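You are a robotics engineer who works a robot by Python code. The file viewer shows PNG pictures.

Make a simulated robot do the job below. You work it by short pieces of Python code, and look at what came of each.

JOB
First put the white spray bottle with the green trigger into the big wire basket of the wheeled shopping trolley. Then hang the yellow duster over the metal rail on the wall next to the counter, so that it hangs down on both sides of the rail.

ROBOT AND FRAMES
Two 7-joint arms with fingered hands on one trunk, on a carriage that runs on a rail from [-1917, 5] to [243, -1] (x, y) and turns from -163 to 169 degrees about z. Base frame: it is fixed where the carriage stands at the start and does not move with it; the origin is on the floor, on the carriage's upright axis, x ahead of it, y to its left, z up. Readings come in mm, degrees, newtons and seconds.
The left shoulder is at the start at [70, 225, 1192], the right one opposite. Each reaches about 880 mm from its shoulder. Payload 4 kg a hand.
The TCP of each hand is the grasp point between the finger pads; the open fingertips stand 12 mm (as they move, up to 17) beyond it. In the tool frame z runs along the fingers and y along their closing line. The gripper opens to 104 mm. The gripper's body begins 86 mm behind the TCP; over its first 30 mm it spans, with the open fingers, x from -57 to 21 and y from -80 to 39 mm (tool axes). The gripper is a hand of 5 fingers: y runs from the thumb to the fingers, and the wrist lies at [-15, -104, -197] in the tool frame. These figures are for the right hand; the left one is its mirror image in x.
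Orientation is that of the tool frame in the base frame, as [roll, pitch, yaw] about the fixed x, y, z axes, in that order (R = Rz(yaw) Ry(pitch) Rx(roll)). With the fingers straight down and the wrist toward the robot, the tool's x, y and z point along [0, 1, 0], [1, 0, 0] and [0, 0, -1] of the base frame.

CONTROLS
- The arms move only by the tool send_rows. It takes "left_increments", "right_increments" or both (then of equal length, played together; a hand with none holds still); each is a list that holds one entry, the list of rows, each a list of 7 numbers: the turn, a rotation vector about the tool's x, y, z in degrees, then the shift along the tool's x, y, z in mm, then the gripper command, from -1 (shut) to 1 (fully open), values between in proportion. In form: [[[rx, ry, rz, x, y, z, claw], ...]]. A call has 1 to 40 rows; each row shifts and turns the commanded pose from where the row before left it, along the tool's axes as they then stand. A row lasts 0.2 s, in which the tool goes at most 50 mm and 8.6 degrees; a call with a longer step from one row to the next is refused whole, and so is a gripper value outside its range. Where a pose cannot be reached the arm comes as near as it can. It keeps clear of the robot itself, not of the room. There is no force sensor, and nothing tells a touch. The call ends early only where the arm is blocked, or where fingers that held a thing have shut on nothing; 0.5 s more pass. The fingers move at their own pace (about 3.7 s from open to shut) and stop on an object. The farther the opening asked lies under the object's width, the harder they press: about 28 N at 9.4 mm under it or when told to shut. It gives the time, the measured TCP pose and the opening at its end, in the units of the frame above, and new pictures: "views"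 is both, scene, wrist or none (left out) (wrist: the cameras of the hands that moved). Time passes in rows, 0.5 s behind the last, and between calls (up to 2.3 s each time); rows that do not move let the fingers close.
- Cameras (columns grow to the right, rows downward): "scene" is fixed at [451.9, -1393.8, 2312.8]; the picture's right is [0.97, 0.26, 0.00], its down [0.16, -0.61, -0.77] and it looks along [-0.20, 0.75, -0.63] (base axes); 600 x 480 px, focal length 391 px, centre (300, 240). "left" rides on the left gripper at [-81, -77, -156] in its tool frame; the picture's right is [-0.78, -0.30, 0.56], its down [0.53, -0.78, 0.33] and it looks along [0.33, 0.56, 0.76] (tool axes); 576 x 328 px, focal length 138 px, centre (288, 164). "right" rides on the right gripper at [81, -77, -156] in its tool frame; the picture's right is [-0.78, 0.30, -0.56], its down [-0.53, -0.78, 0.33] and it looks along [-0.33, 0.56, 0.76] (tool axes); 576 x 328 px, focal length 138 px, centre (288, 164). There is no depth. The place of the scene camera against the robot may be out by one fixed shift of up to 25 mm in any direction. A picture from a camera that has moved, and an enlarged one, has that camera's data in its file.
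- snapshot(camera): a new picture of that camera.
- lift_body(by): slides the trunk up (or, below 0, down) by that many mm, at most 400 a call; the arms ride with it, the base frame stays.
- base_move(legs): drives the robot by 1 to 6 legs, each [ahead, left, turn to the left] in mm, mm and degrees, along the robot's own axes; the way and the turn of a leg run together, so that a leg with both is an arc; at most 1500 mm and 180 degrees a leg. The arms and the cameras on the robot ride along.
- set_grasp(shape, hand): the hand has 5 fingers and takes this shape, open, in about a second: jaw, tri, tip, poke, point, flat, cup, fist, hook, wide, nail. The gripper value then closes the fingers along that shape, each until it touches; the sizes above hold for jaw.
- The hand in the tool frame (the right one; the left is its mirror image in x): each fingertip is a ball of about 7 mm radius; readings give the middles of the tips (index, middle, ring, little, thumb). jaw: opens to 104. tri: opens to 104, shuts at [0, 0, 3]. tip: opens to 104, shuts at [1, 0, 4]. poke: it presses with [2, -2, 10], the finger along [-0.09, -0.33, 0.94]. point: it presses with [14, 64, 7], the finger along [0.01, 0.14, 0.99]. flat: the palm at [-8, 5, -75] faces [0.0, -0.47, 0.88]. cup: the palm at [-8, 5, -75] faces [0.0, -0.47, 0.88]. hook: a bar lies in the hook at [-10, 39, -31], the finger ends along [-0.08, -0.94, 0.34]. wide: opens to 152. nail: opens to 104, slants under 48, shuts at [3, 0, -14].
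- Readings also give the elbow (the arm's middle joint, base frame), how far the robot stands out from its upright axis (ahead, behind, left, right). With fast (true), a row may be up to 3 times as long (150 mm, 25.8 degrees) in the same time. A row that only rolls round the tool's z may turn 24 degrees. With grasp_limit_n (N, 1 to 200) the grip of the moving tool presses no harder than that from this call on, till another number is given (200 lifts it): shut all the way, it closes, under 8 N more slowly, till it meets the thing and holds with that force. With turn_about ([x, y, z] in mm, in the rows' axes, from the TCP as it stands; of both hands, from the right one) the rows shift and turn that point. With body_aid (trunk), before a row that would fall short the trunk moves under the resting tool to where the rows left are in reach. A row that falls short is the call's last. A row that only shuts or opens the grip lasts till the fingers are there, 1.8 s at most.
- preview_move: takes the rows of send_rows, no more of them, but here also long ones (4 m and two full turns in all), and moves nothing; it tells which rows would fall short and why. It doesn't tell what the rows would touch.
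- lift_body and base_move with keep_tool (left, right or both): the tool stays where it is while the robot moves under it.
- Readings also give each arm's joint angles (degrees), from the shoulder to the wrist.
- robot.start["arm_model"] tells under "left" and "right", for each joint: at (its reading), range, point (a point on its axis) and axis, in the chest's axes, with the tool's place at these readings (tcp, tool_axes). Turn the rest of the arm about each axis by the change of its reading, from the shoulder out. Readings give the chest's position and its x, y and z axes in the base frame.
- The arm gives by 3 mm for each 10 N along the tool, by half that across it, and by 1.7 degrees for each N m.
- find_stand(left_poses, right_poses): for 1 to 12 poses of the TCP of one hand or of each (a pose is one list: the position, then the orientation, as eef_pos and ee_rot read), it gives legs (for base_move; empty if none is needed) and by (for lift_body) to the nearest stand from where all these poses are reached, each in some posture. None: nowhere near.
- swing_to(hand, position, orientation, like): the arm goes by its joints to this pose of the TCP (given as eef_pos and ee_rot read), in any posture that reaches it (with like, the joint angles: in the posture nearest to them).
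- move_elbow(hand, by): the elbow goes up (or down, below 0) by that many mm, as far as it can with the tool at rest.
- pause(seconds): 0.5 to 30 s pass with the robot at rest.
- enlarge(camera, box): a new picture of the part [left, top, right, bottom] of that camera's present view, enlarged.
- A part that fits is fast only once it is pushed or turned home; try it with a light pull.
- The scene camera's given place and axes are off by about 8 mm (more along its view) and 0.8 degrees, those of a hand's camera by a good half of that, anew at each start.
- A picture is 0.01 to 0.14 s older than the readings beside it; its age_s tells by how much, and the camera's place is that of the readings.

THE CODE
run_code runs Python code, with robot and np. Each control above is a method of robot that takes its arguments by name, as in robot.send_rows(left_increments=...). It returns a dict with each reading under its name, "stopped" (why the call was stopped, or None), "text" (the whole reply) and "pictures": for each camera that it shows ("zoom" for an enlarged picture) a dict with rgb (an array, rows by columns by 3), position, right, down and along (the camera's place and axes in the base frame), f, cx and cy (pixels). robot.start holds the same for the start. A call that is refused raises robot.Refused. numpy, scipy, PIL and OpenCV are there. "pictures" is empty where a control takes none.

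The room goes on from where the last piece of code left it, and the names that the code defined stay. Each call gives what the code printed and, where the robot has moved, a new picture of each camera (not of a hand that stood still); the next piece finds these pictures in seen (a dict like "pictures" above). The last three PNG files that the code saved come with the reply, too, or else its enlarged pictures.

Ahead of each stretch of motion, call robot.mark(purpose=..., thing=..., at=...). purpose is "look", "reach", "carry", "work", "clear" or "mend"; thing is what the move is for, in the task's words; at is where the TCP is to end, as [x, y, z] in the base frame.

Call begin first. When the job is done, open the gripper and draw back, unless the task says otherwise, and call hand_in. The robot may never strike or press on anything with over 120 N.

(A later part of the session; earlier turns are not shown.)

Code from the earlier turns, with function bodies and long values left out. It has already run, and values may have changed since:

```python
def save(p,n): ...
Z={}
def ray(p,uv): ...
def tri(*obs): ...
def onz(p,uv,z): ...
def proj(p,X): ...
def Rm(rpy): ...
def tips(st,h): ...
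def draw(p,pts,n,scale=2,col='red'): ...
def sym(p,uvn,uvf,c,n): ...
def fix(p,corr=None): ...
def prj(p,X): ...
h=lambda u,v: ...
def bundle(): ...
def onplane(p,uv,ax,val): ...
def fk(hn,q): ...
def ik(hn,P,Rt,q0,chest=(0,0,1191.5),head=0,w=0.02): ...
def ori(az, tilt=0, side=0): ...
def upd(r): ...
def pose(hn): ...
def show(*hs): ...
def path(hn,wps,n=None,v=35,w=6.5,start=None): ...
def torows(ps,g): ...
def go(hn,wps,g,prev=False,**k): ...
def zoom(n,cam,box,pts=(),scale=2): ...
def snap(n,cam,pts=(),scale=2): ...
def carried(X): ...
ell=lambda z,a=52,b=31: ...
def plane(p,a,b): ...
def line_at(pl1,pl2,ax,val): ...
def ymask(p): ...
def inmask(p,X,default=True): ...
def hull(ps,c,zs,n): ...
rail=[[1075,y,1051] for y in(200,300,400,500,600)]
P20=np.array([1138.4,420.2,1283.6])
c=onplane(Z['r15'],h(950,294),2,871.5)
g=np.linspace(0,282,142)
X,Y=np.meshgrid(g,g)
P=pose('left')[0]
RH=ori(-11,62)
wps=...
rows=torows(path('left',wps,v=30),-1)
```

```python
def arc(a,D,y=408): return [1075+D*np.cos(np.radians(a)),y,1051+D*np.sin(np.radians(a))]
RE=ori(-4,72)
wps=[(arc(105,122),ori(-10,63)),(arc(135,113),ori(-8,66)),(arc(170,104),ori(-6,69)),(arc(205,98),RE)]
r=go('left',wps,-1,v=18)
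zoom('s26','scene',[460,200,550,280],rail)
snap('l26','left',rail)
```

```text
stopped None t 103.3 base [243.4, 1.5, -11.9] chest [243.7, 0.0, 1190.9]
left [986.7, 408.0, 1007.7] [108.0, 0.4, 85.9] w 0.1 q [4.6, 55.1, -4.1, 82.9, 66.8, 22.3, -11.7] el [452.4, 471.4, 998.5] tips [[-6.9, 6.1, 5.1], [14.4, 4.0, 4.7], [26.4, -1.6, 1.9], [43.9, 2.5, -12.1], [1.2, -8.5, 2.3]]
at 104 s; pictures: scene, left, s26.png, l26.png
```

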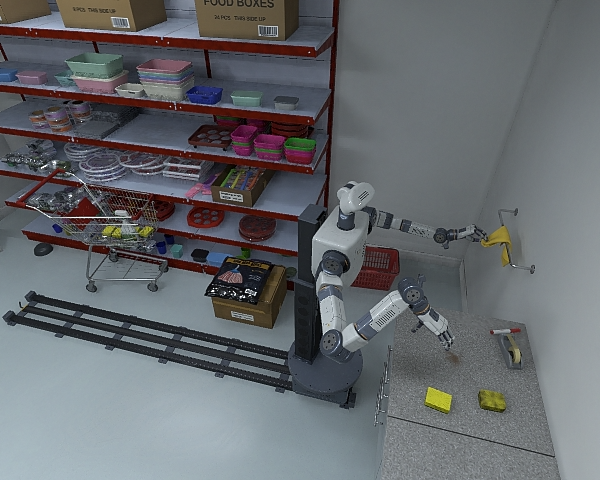

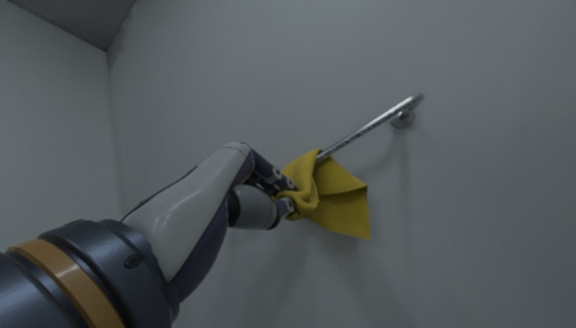

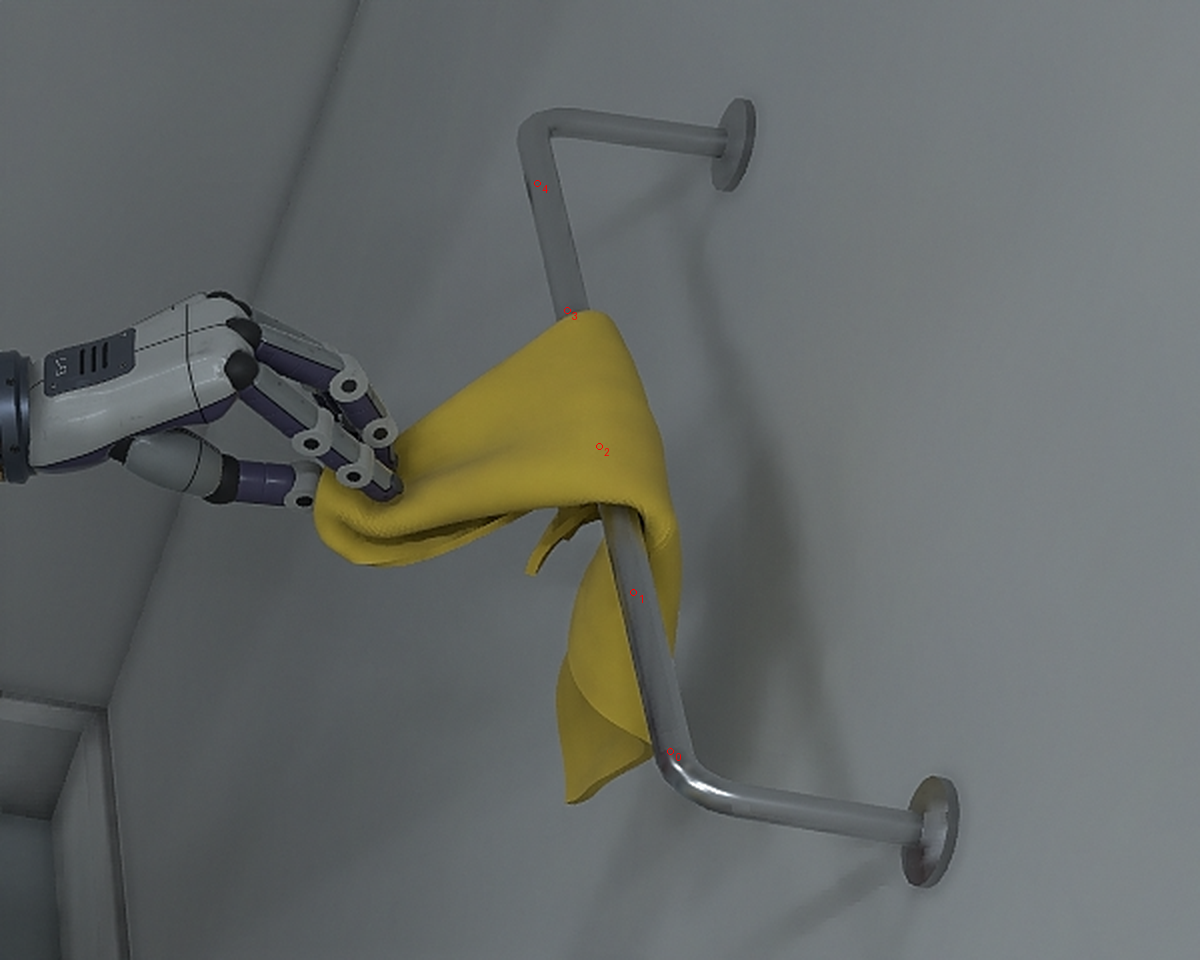

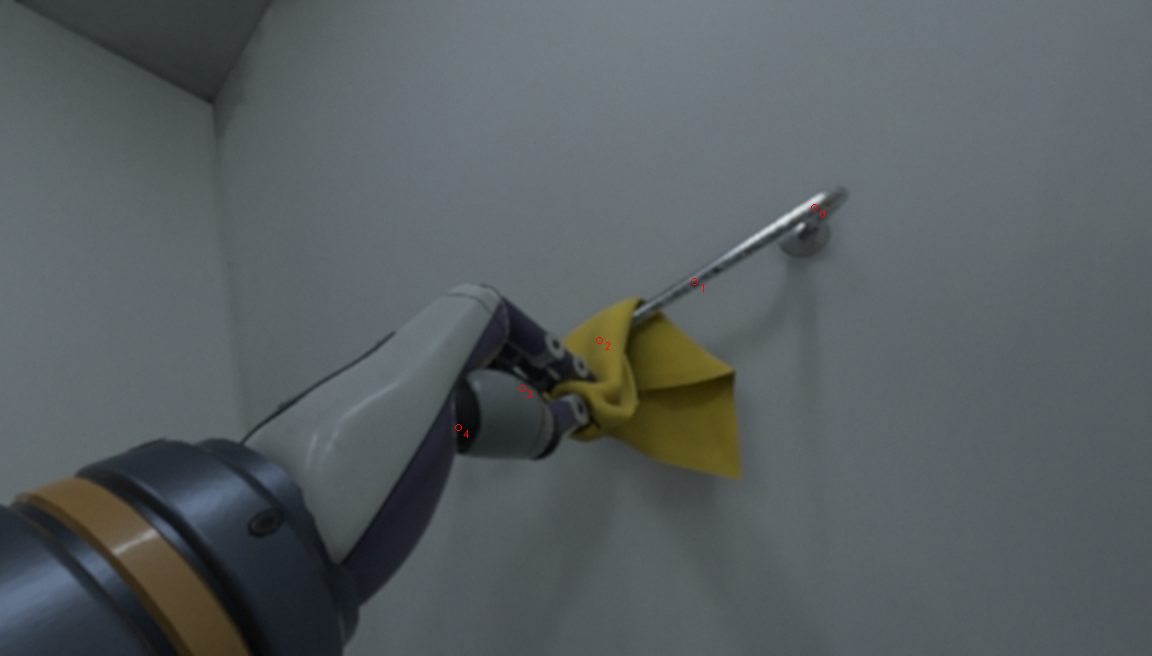

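```python
print('tip',tri((fix(Z['s26']),h(568,803)),(fix(Z['l26']),h(742,479))))
print('B',tri((fix(Z['s26']),h(653,748)),(fix(Z['l26']),h(735,372))))
print('A',[onplane(Z['s26'],h(530,576),1,y).tolist() for y in(380,400,420,440)])
print('top edges',[onplane(Z['s26'],h(*uv),2,1066).tolist() for uv in[(610,500),(580,312)]])
p1=plane(Z['s26'],h(545,200),h(660,700));p2=plane(Z['l25'],h(700,623),h(1140,441));p3=plane(Z['l26'],h(650,306),h(810,208))
print('rail',line_at(p1,p2,1,400),line_at(p1,p3,1,400),line_at(p2,p3,1,350))
zoom('s27','scene',[460,200,550,280],rail);zoom('l27','left',[255,135,395,250])
```

```text
tip (array([1107.6,  356.3,  888.1]), [0.6, 0.6])
B (array([1112. ,  310.2,  965.9]), [2.4, 2.4])
A [[1062.8, 380.0, 991.3], [1069.9, 400.0, 976.2], [1077.0, 420.0, 961.2], [1084.1, 440.0, 946.1]]
top edges [[1066.8, 341.8, 1066.0], [1072.9, 478.0, 1066.0]]
rail [1076.6  400.  1050. ] [1074.7  400.  1054. ] [1072.6  350.  1053.2]
at 104 s; pictures: s27.png, l27.png
```

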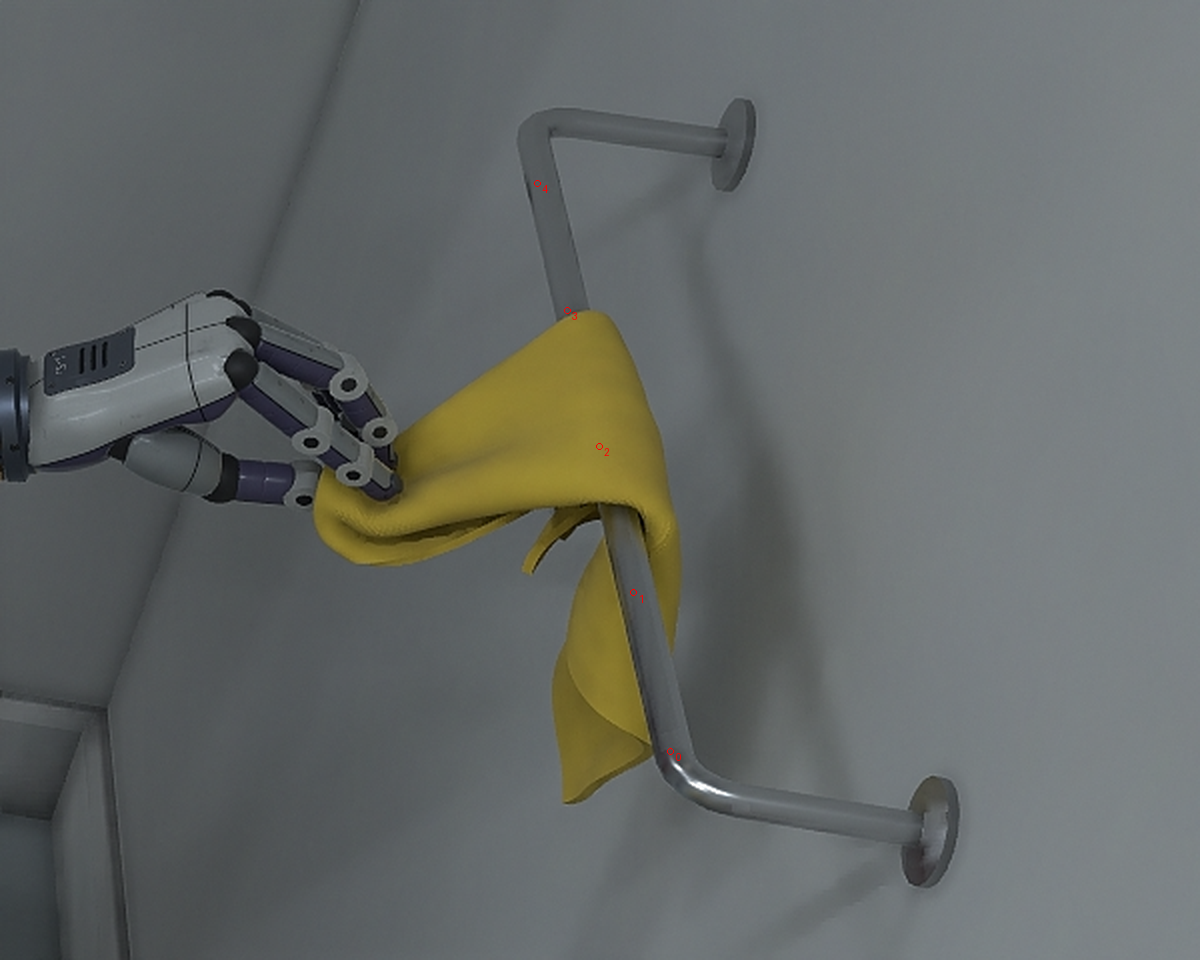

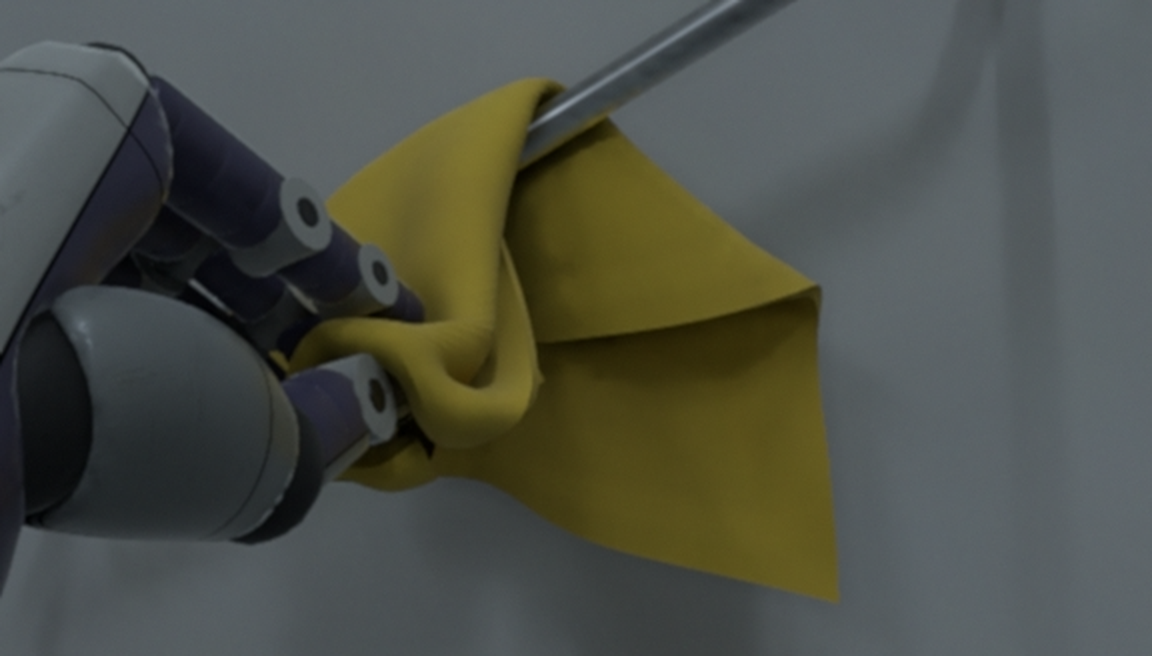

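```python
RE=ori(-4,76)
r=go('left',[(arc(222,101),ori(-4,74)),(arc(240,102),RE)],-1,n=6)
zoom('s28','scene',[460,200,550,280],rail);zoom('l28','left',[240,105,400,250])
```

```text
stopped None t 105.6 base [243.3, 1.5, -11.9] chest [243.6, 0.0, 1190.9]
left [1025.6, 408.3, 965.5] [104.1, -0.1, 85.9] w 0.1 q [19.0, 51.2, -20.1, 64.3, 54.2, 35.0, 0.9] el [499.0, 442.0, 988.0] tips [[-8.0, 5.7, 5.0], [14.4, 4.0, 4.7], [26.4, -1.6, 1.9], [43.9, 2.5, -12.1], [0.9, -7.5, 3.4]]
at 106 s; pictures: scene, left, s28.png, l28.png
```

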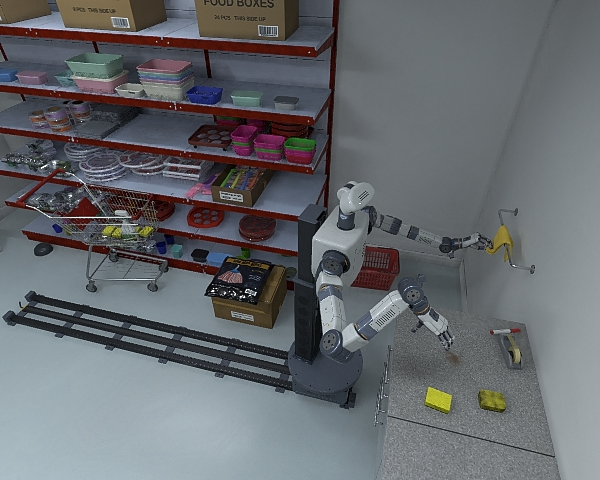

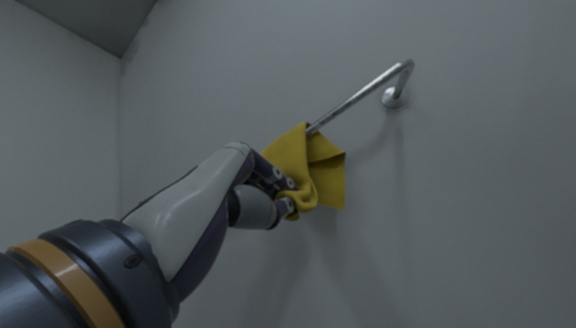

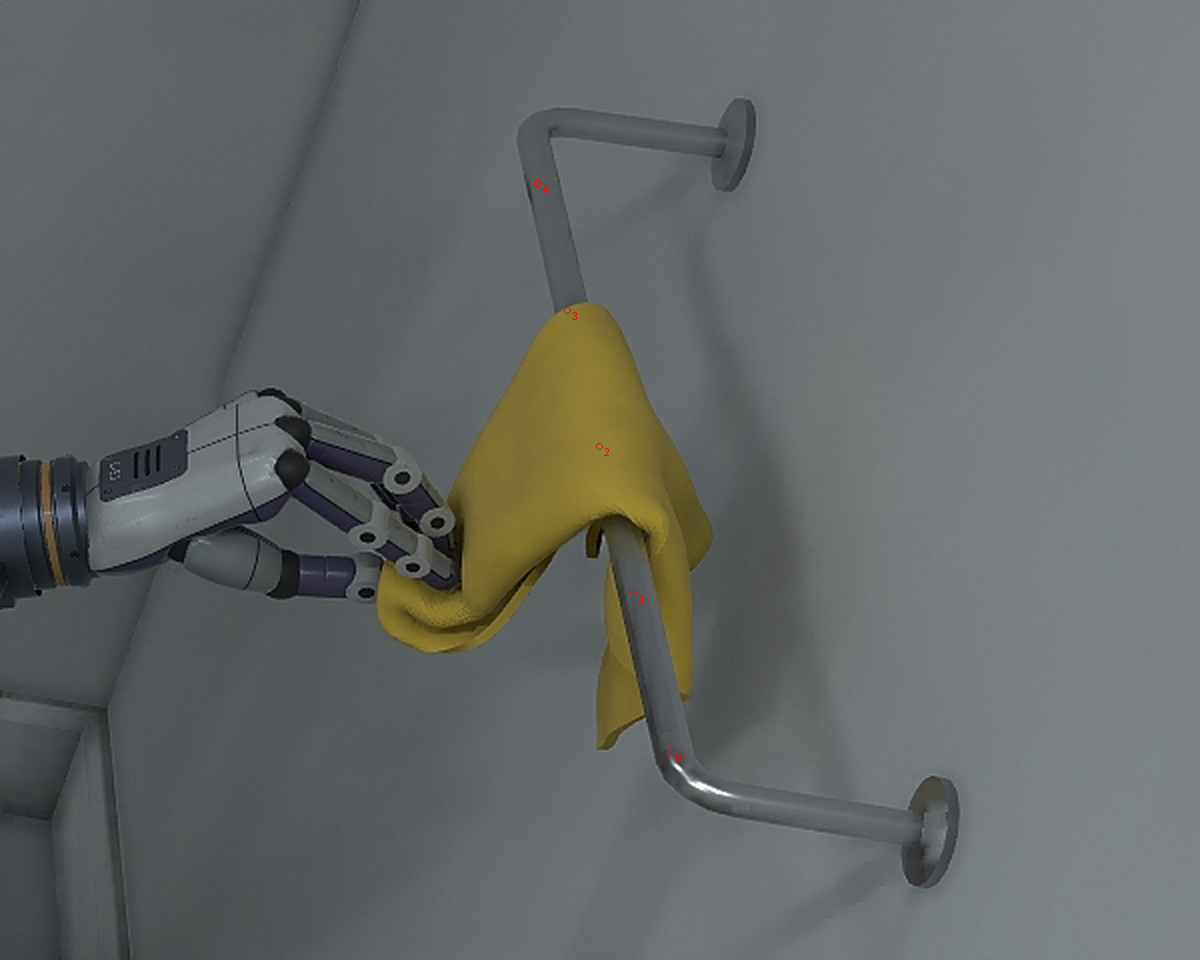

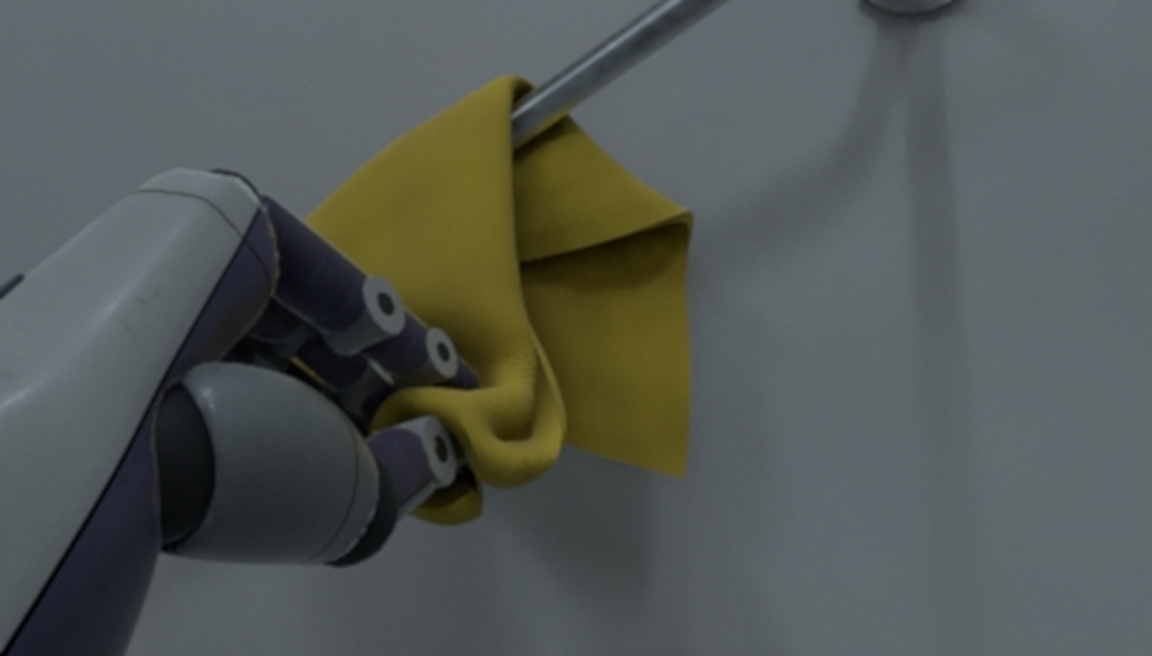

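```python
print('tip',tri((fix(Z['s28']),h(598,750)),(fix(Z['l28']),h(686,478))))
print('B',tri((fix(Z['s28']),h(690,695)),(fix(Z['l28']),h(693,215))))
print('A',[onplane(Z['s28'],h(592,558),1,y).tolist() for y in(380,400,420,440)])
print('C',[onplane(Z['s28'],h(711,540),1,y).tolist() for y in(400,420,440,460,480)])
zoom('s29','scene',[460,200,550,280],rail);zoom('l29','left',[240,105,400,250])
```

```text
tip (array([1112.9,  364.9,  914.6]), [1.2, 1.2])
B (array([1116.2,  310.6,  996.5]), [1.9, 1.9])
A [[1083.6, 380.0, 1006.1], [1090.9, 400.0, 991.2], [1098.2, 420.0, 976.3], [1105.6, 440.0, 961.4]]
C [[1133.3, 400.0, 1010.5], [1141.1, 420.0, 995.9], [1148.9, 440.0, 981.2], [1156.8, 460.0, 966.5], [1164.6, 480.0, 951.8]]
at 106 s; pictures: s29.png, l29.png
```

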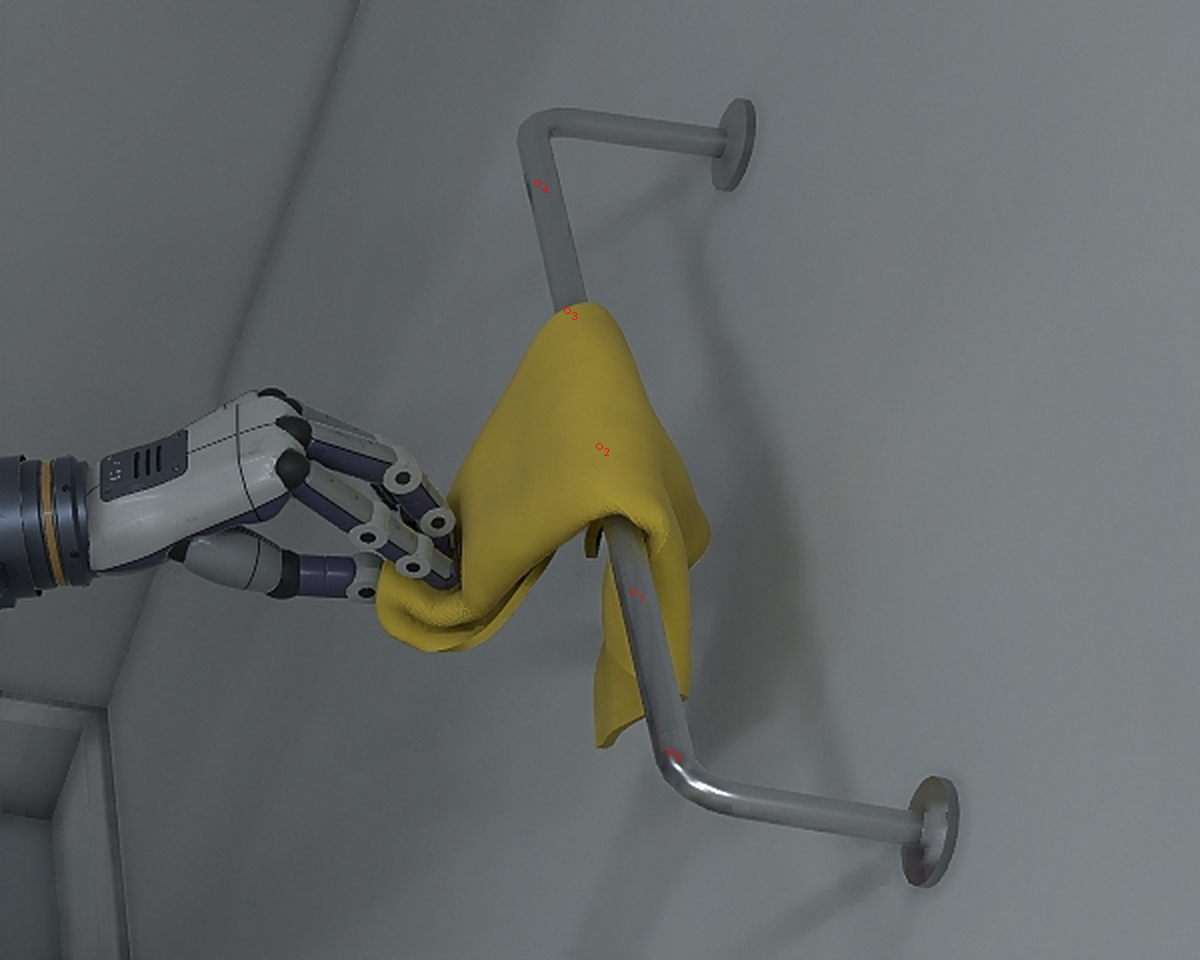

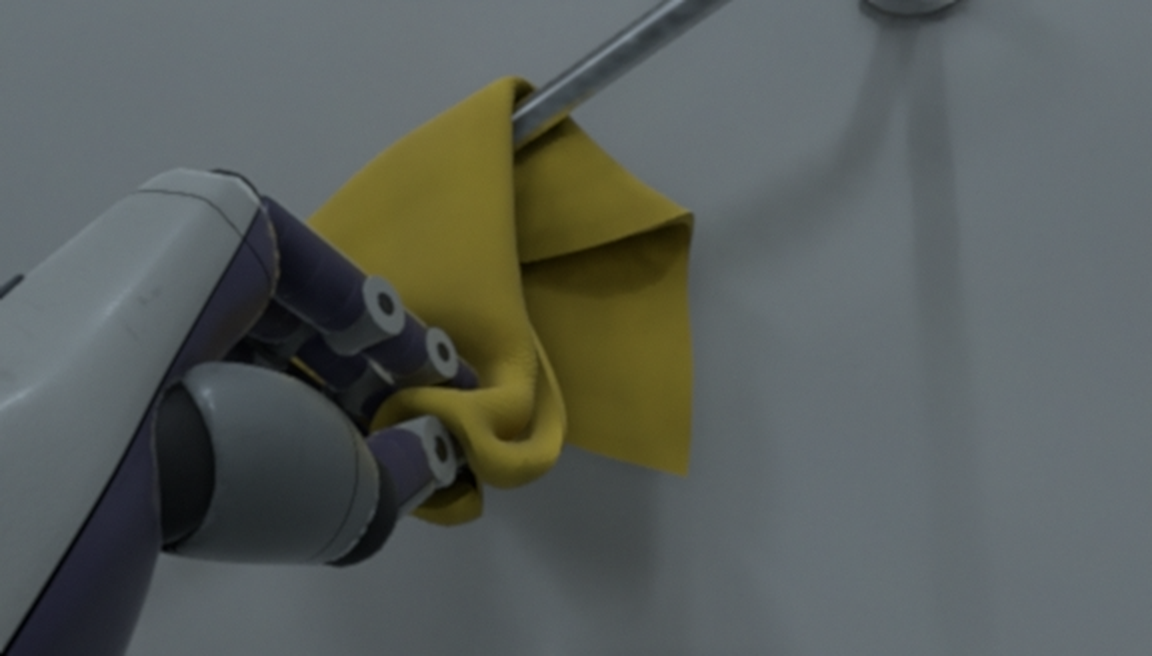

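```python
robot.mark(purpose='clear',thing='yellow duster',at=[860,408,1000])
r=upd(robot.send_rows(left_increments=[[[0,0,0,0,0,0,0.3]]]));show()
zoom('s30','scene',[460,200,550,280],rail);zoom('l30','left',[230,105,400,270])
```

```text
stopped None t 107.2 base [243.3, 1.5, -11.9] chest [243.4, 0.0, 1190.9]
left [1025.5, 408.3, 965.7] [103.7, -0.3, 85.9] w 67.1 q [19.1, 51.0, -20.2, 64.0, 54.0, 35.6, 1.0] el [498.6, 441.6, 989.0] tips [[-6.4, 41.0, 5.0], [11.3, 40.7, 3.4], [27.4, 41.0, -0.8], [42.3, 43.1, -11.1], [0.6, -42.8, 2.9]]
at 108 s; pictures: scene, left, s30.png, l30.png
```

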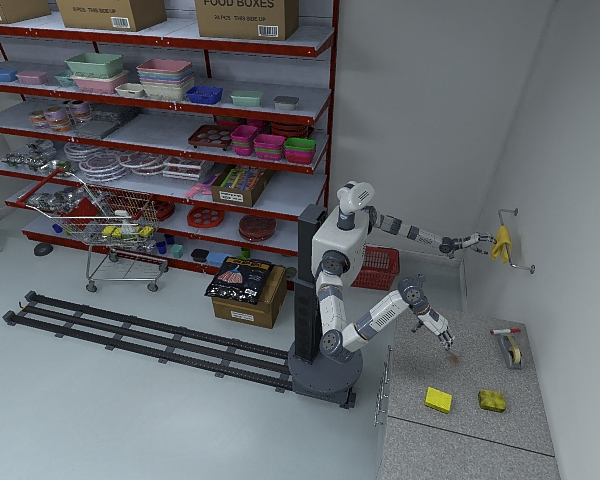

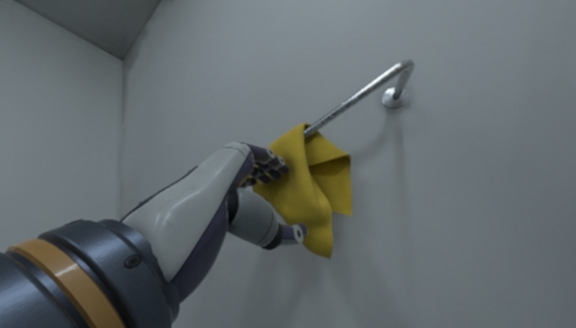

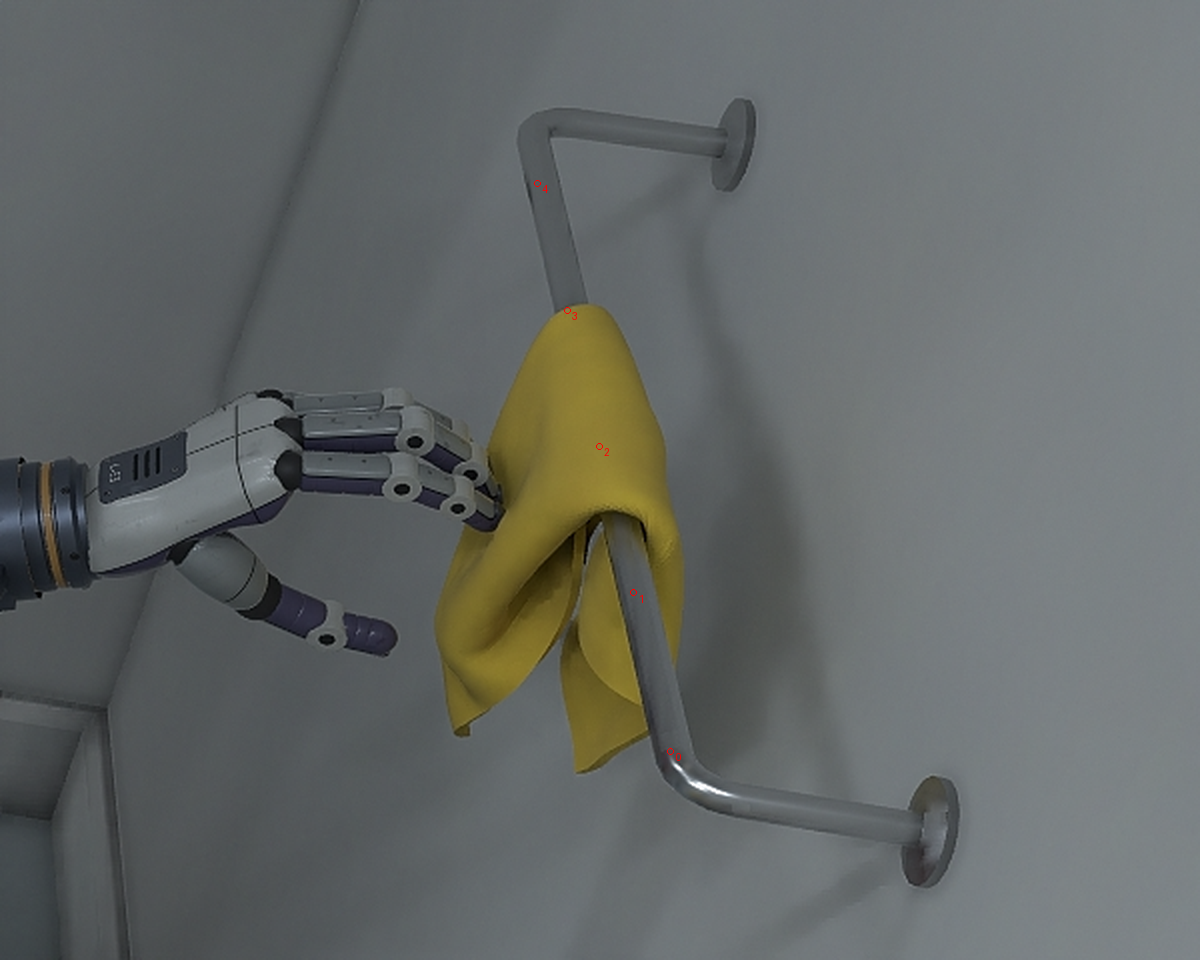

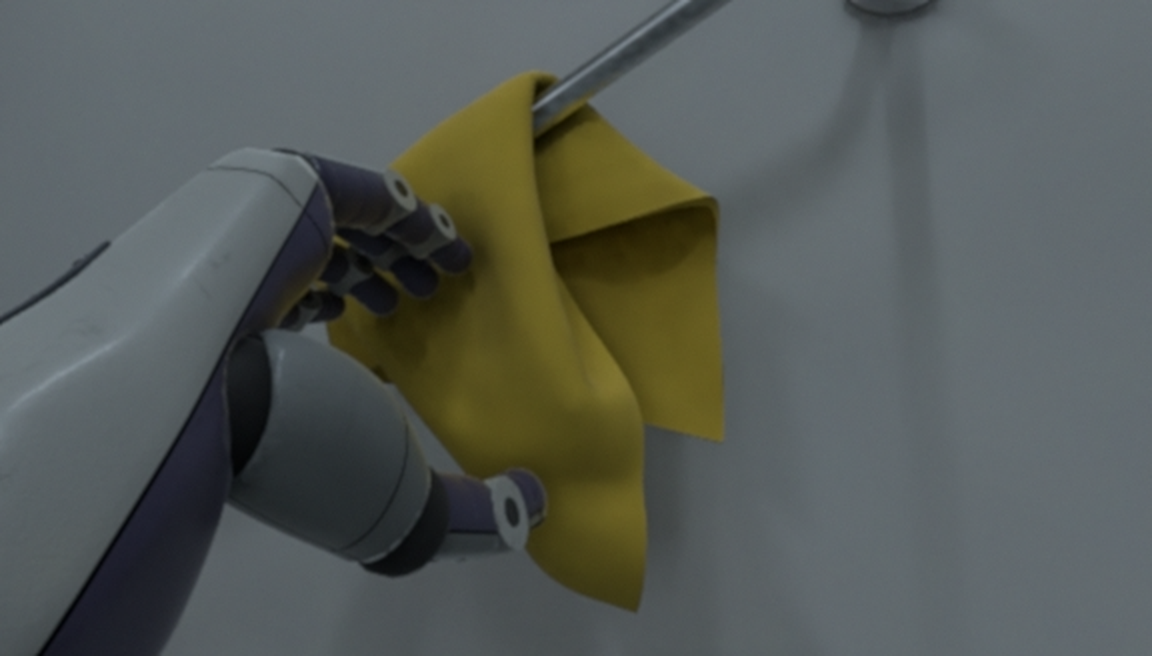

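```python
r=go('left',[([960,410,970],RE),([860,408,1000],ori(-4,62))],[.3,.3,.5,.7,.9,1,1,1],n=8)
zoom('s31','scene',[460,200,550,280],rail);zoom('l31','left',[240,105,400,250])
```

```text
stopped None t 111.7 base [243.4, 1.5, -11.9] chest [243.4, -1.5, 1188.7]
left [860.4, 407.1, 1000.7] [118.3, 0.1, 86.1] w 103.0 q [-33.1, 52.6, 26.5, 110.5, 104.0, 12.9, -47.6] el [322.5, 494.8, 1012.0] tips [[-6.6, 58.4, 3.6], [11.5, 58.8, 4.0], [27.6, 58.5, 0.0], [43.0, 57.8, -19.5], [0.1, -59.8, 0.6]]
at 112 s; pictures: scene, left, s31.png, l31.png
```

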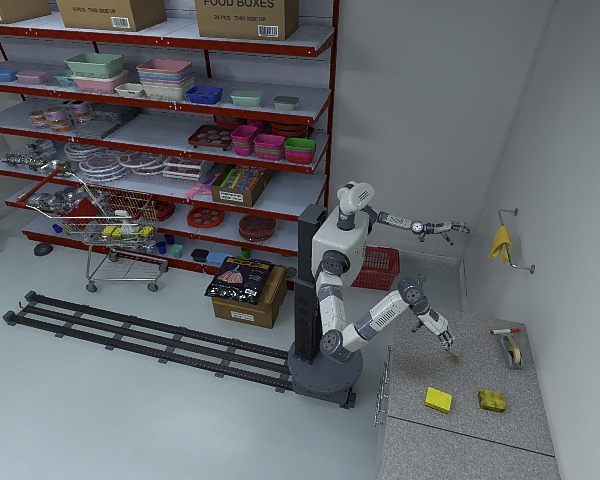

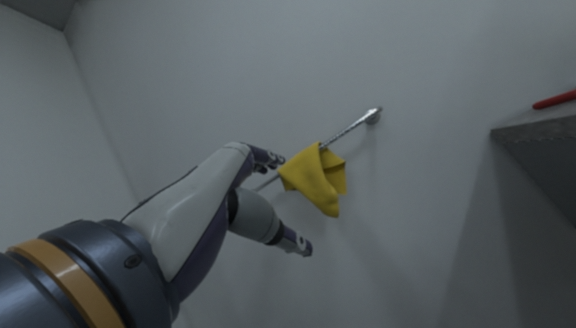

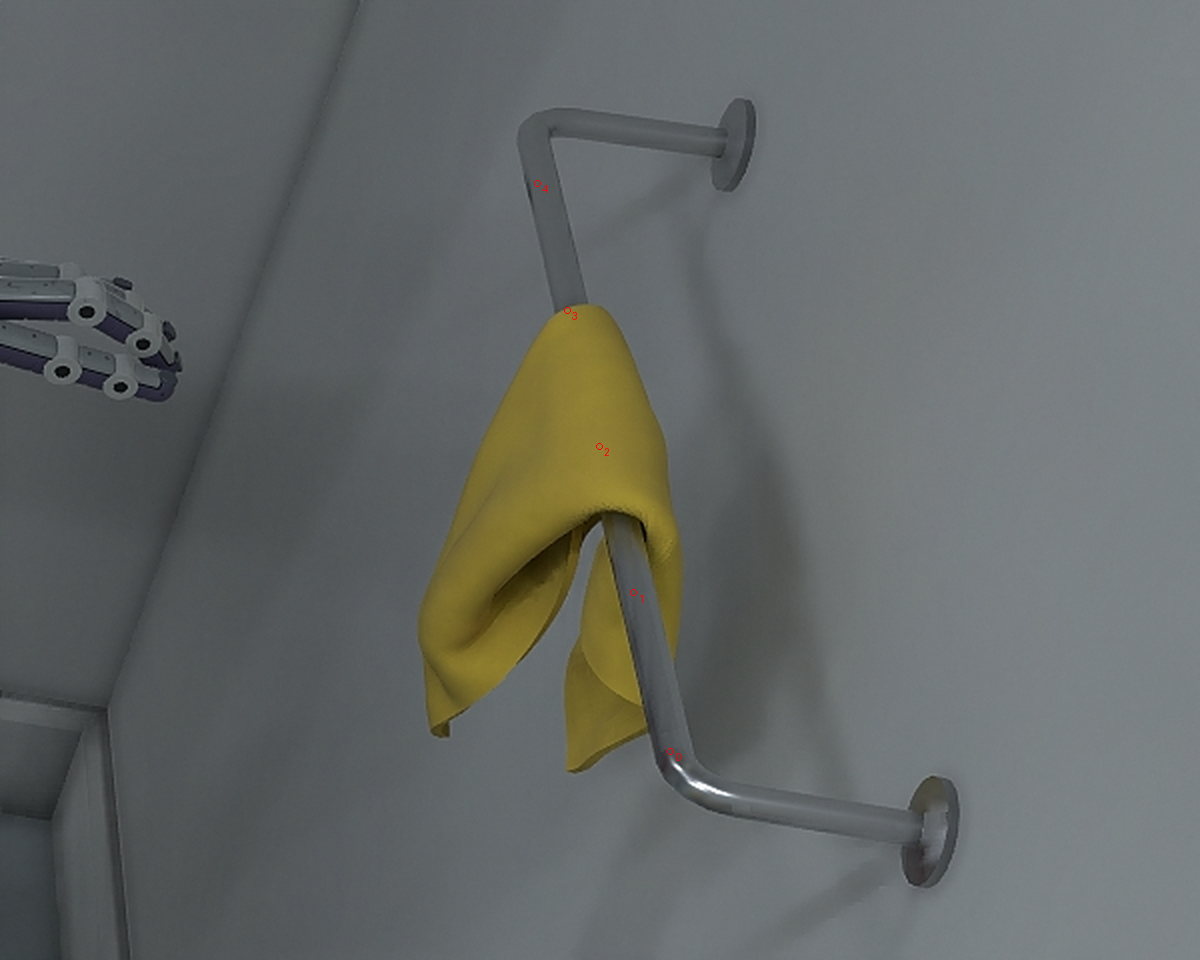

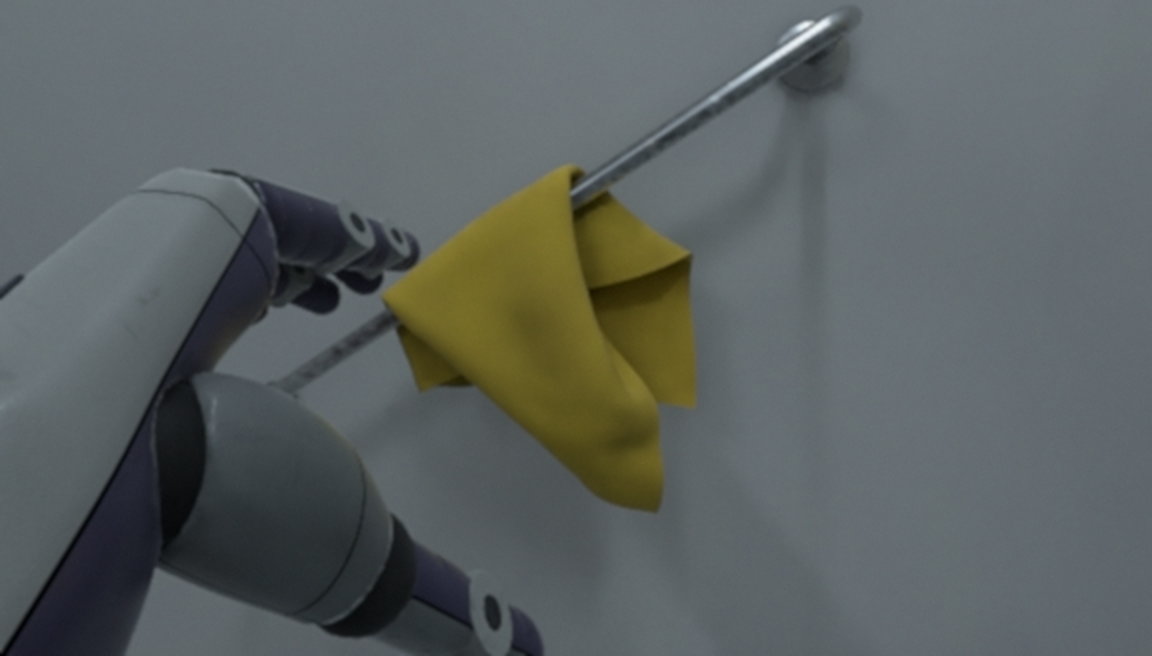

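```python
print('rear tip',tri((fix(Z['s31']),h(568,772)),(fix(Z['l31']),h(696,408))),'front',tri((fix(Z['s31']),h(438,737)),(fix(Z['l31']),h(658,512))))
upd(robot.pause(seconds=6))
zoom('s32','scene',[460,200,550,280],rail);zoom('bas7','scene',[0,140,200,300]);zoom('c7','scene',[330,280,550,450])
a,b=ymask(Z['s31']),ymask(Z['s32']);print(a.sum(),b.sum(),(a^b).sum())
```

```text
rear tip (array([1103. ,  358.6,  904.6]), [1.2, 1.2]) front (array([1062.6,  405.2,  874.8]), [1.2, 1.2])
17671 17675 20
at 118 s; pictures: scene, s32.png, bas7.png, c7.png
```

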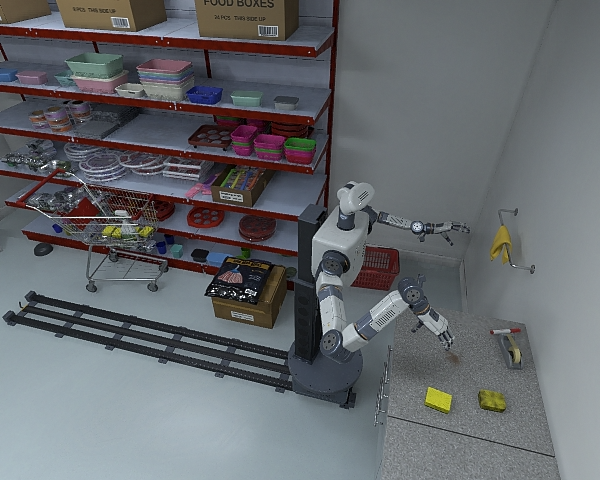

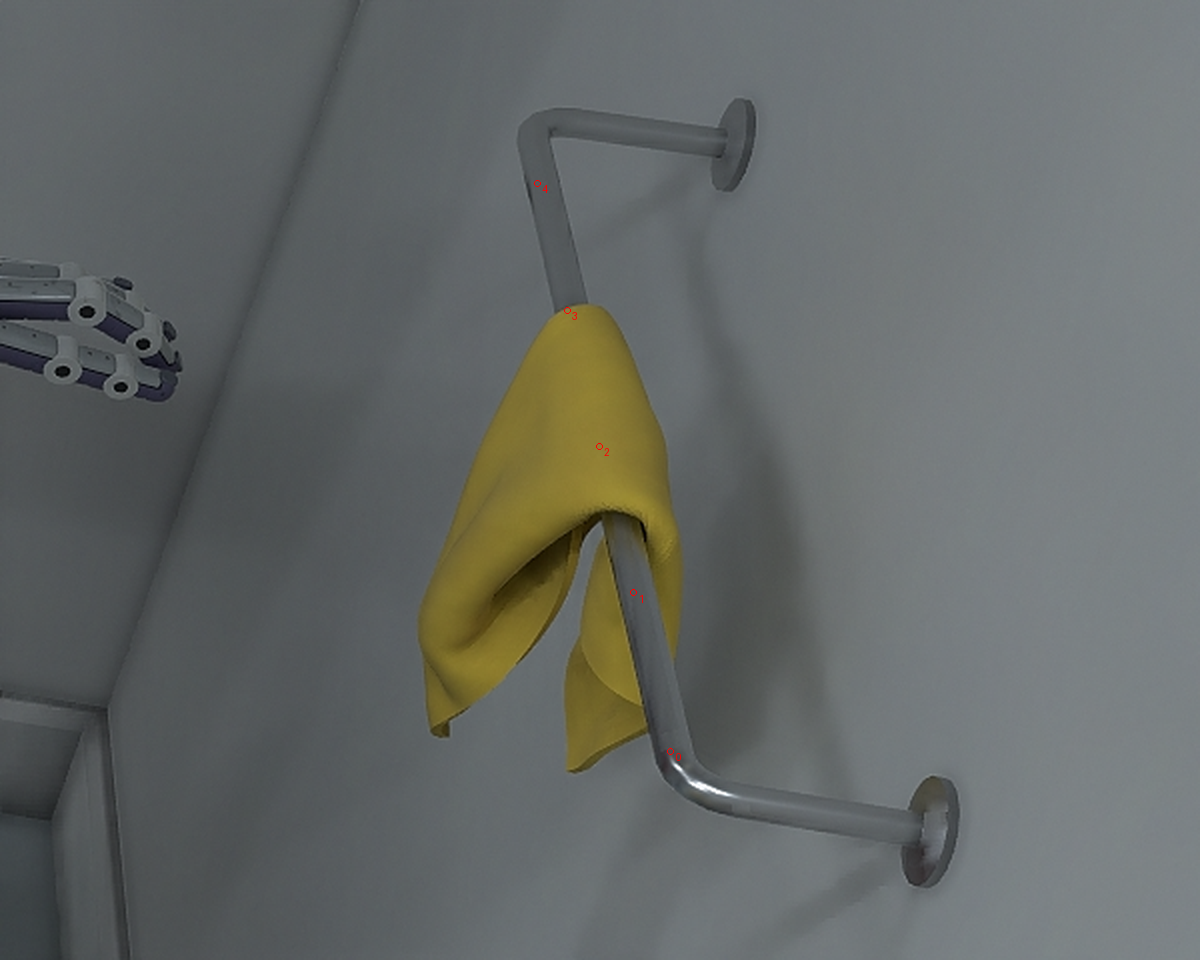

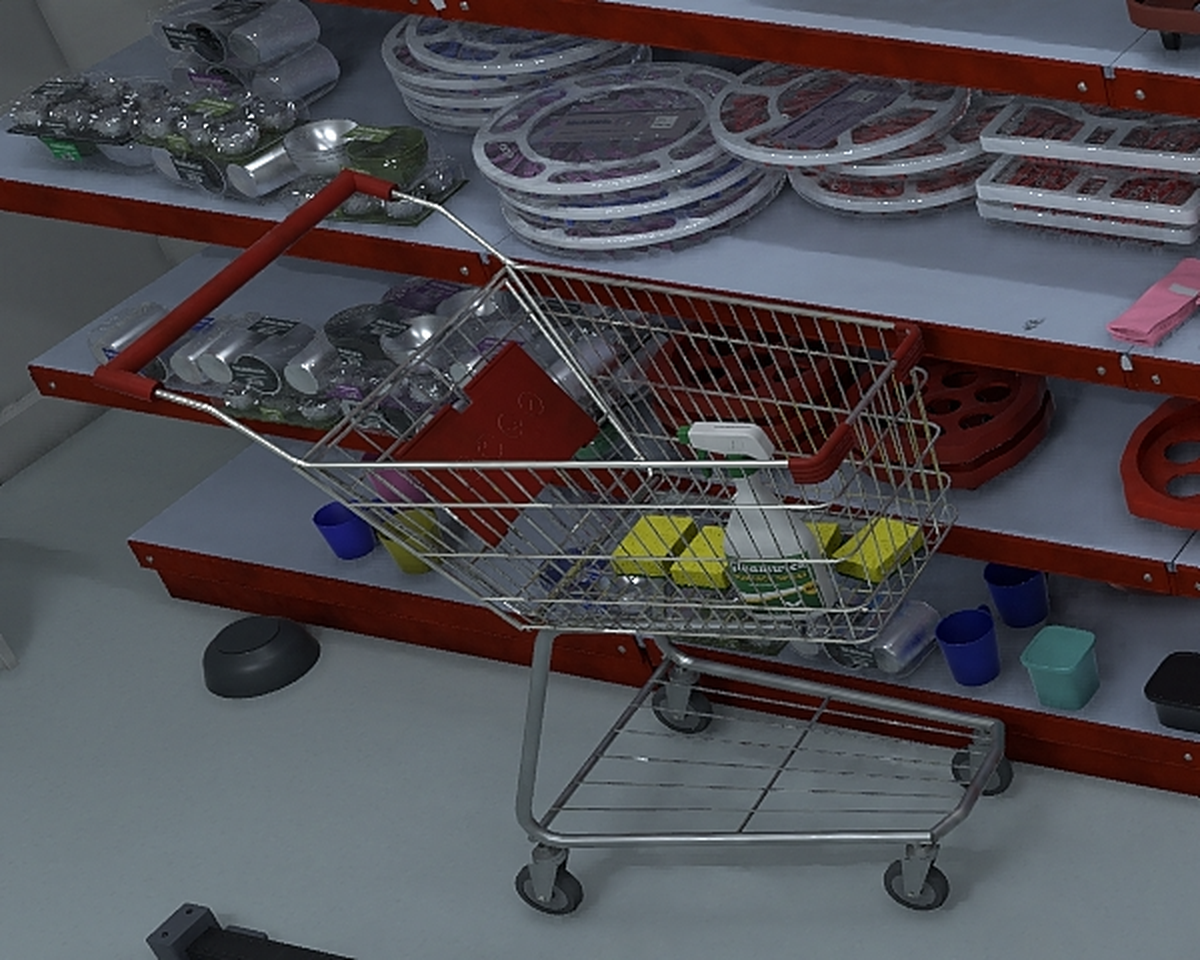

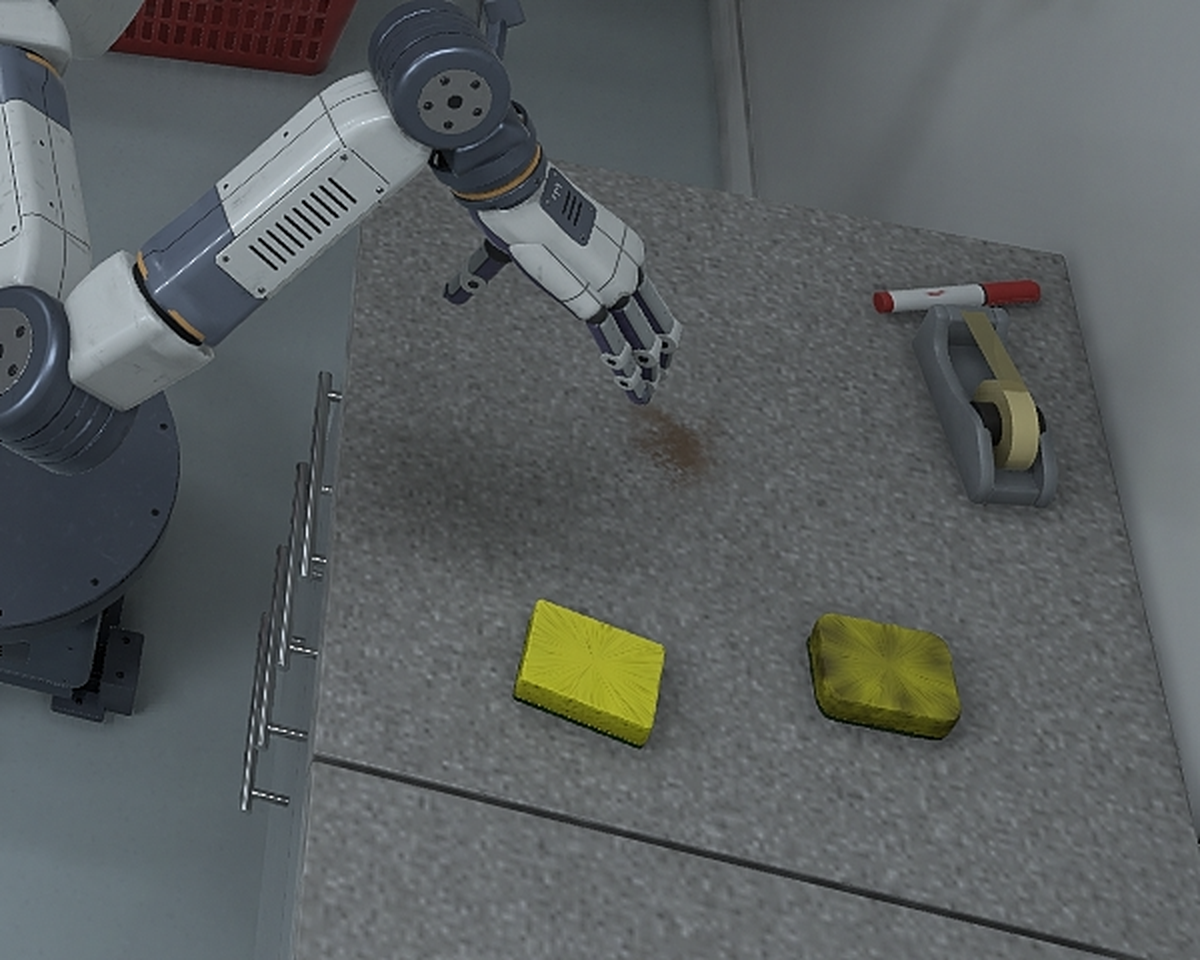

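Request:
hand_in()

```text
Handed in.
```

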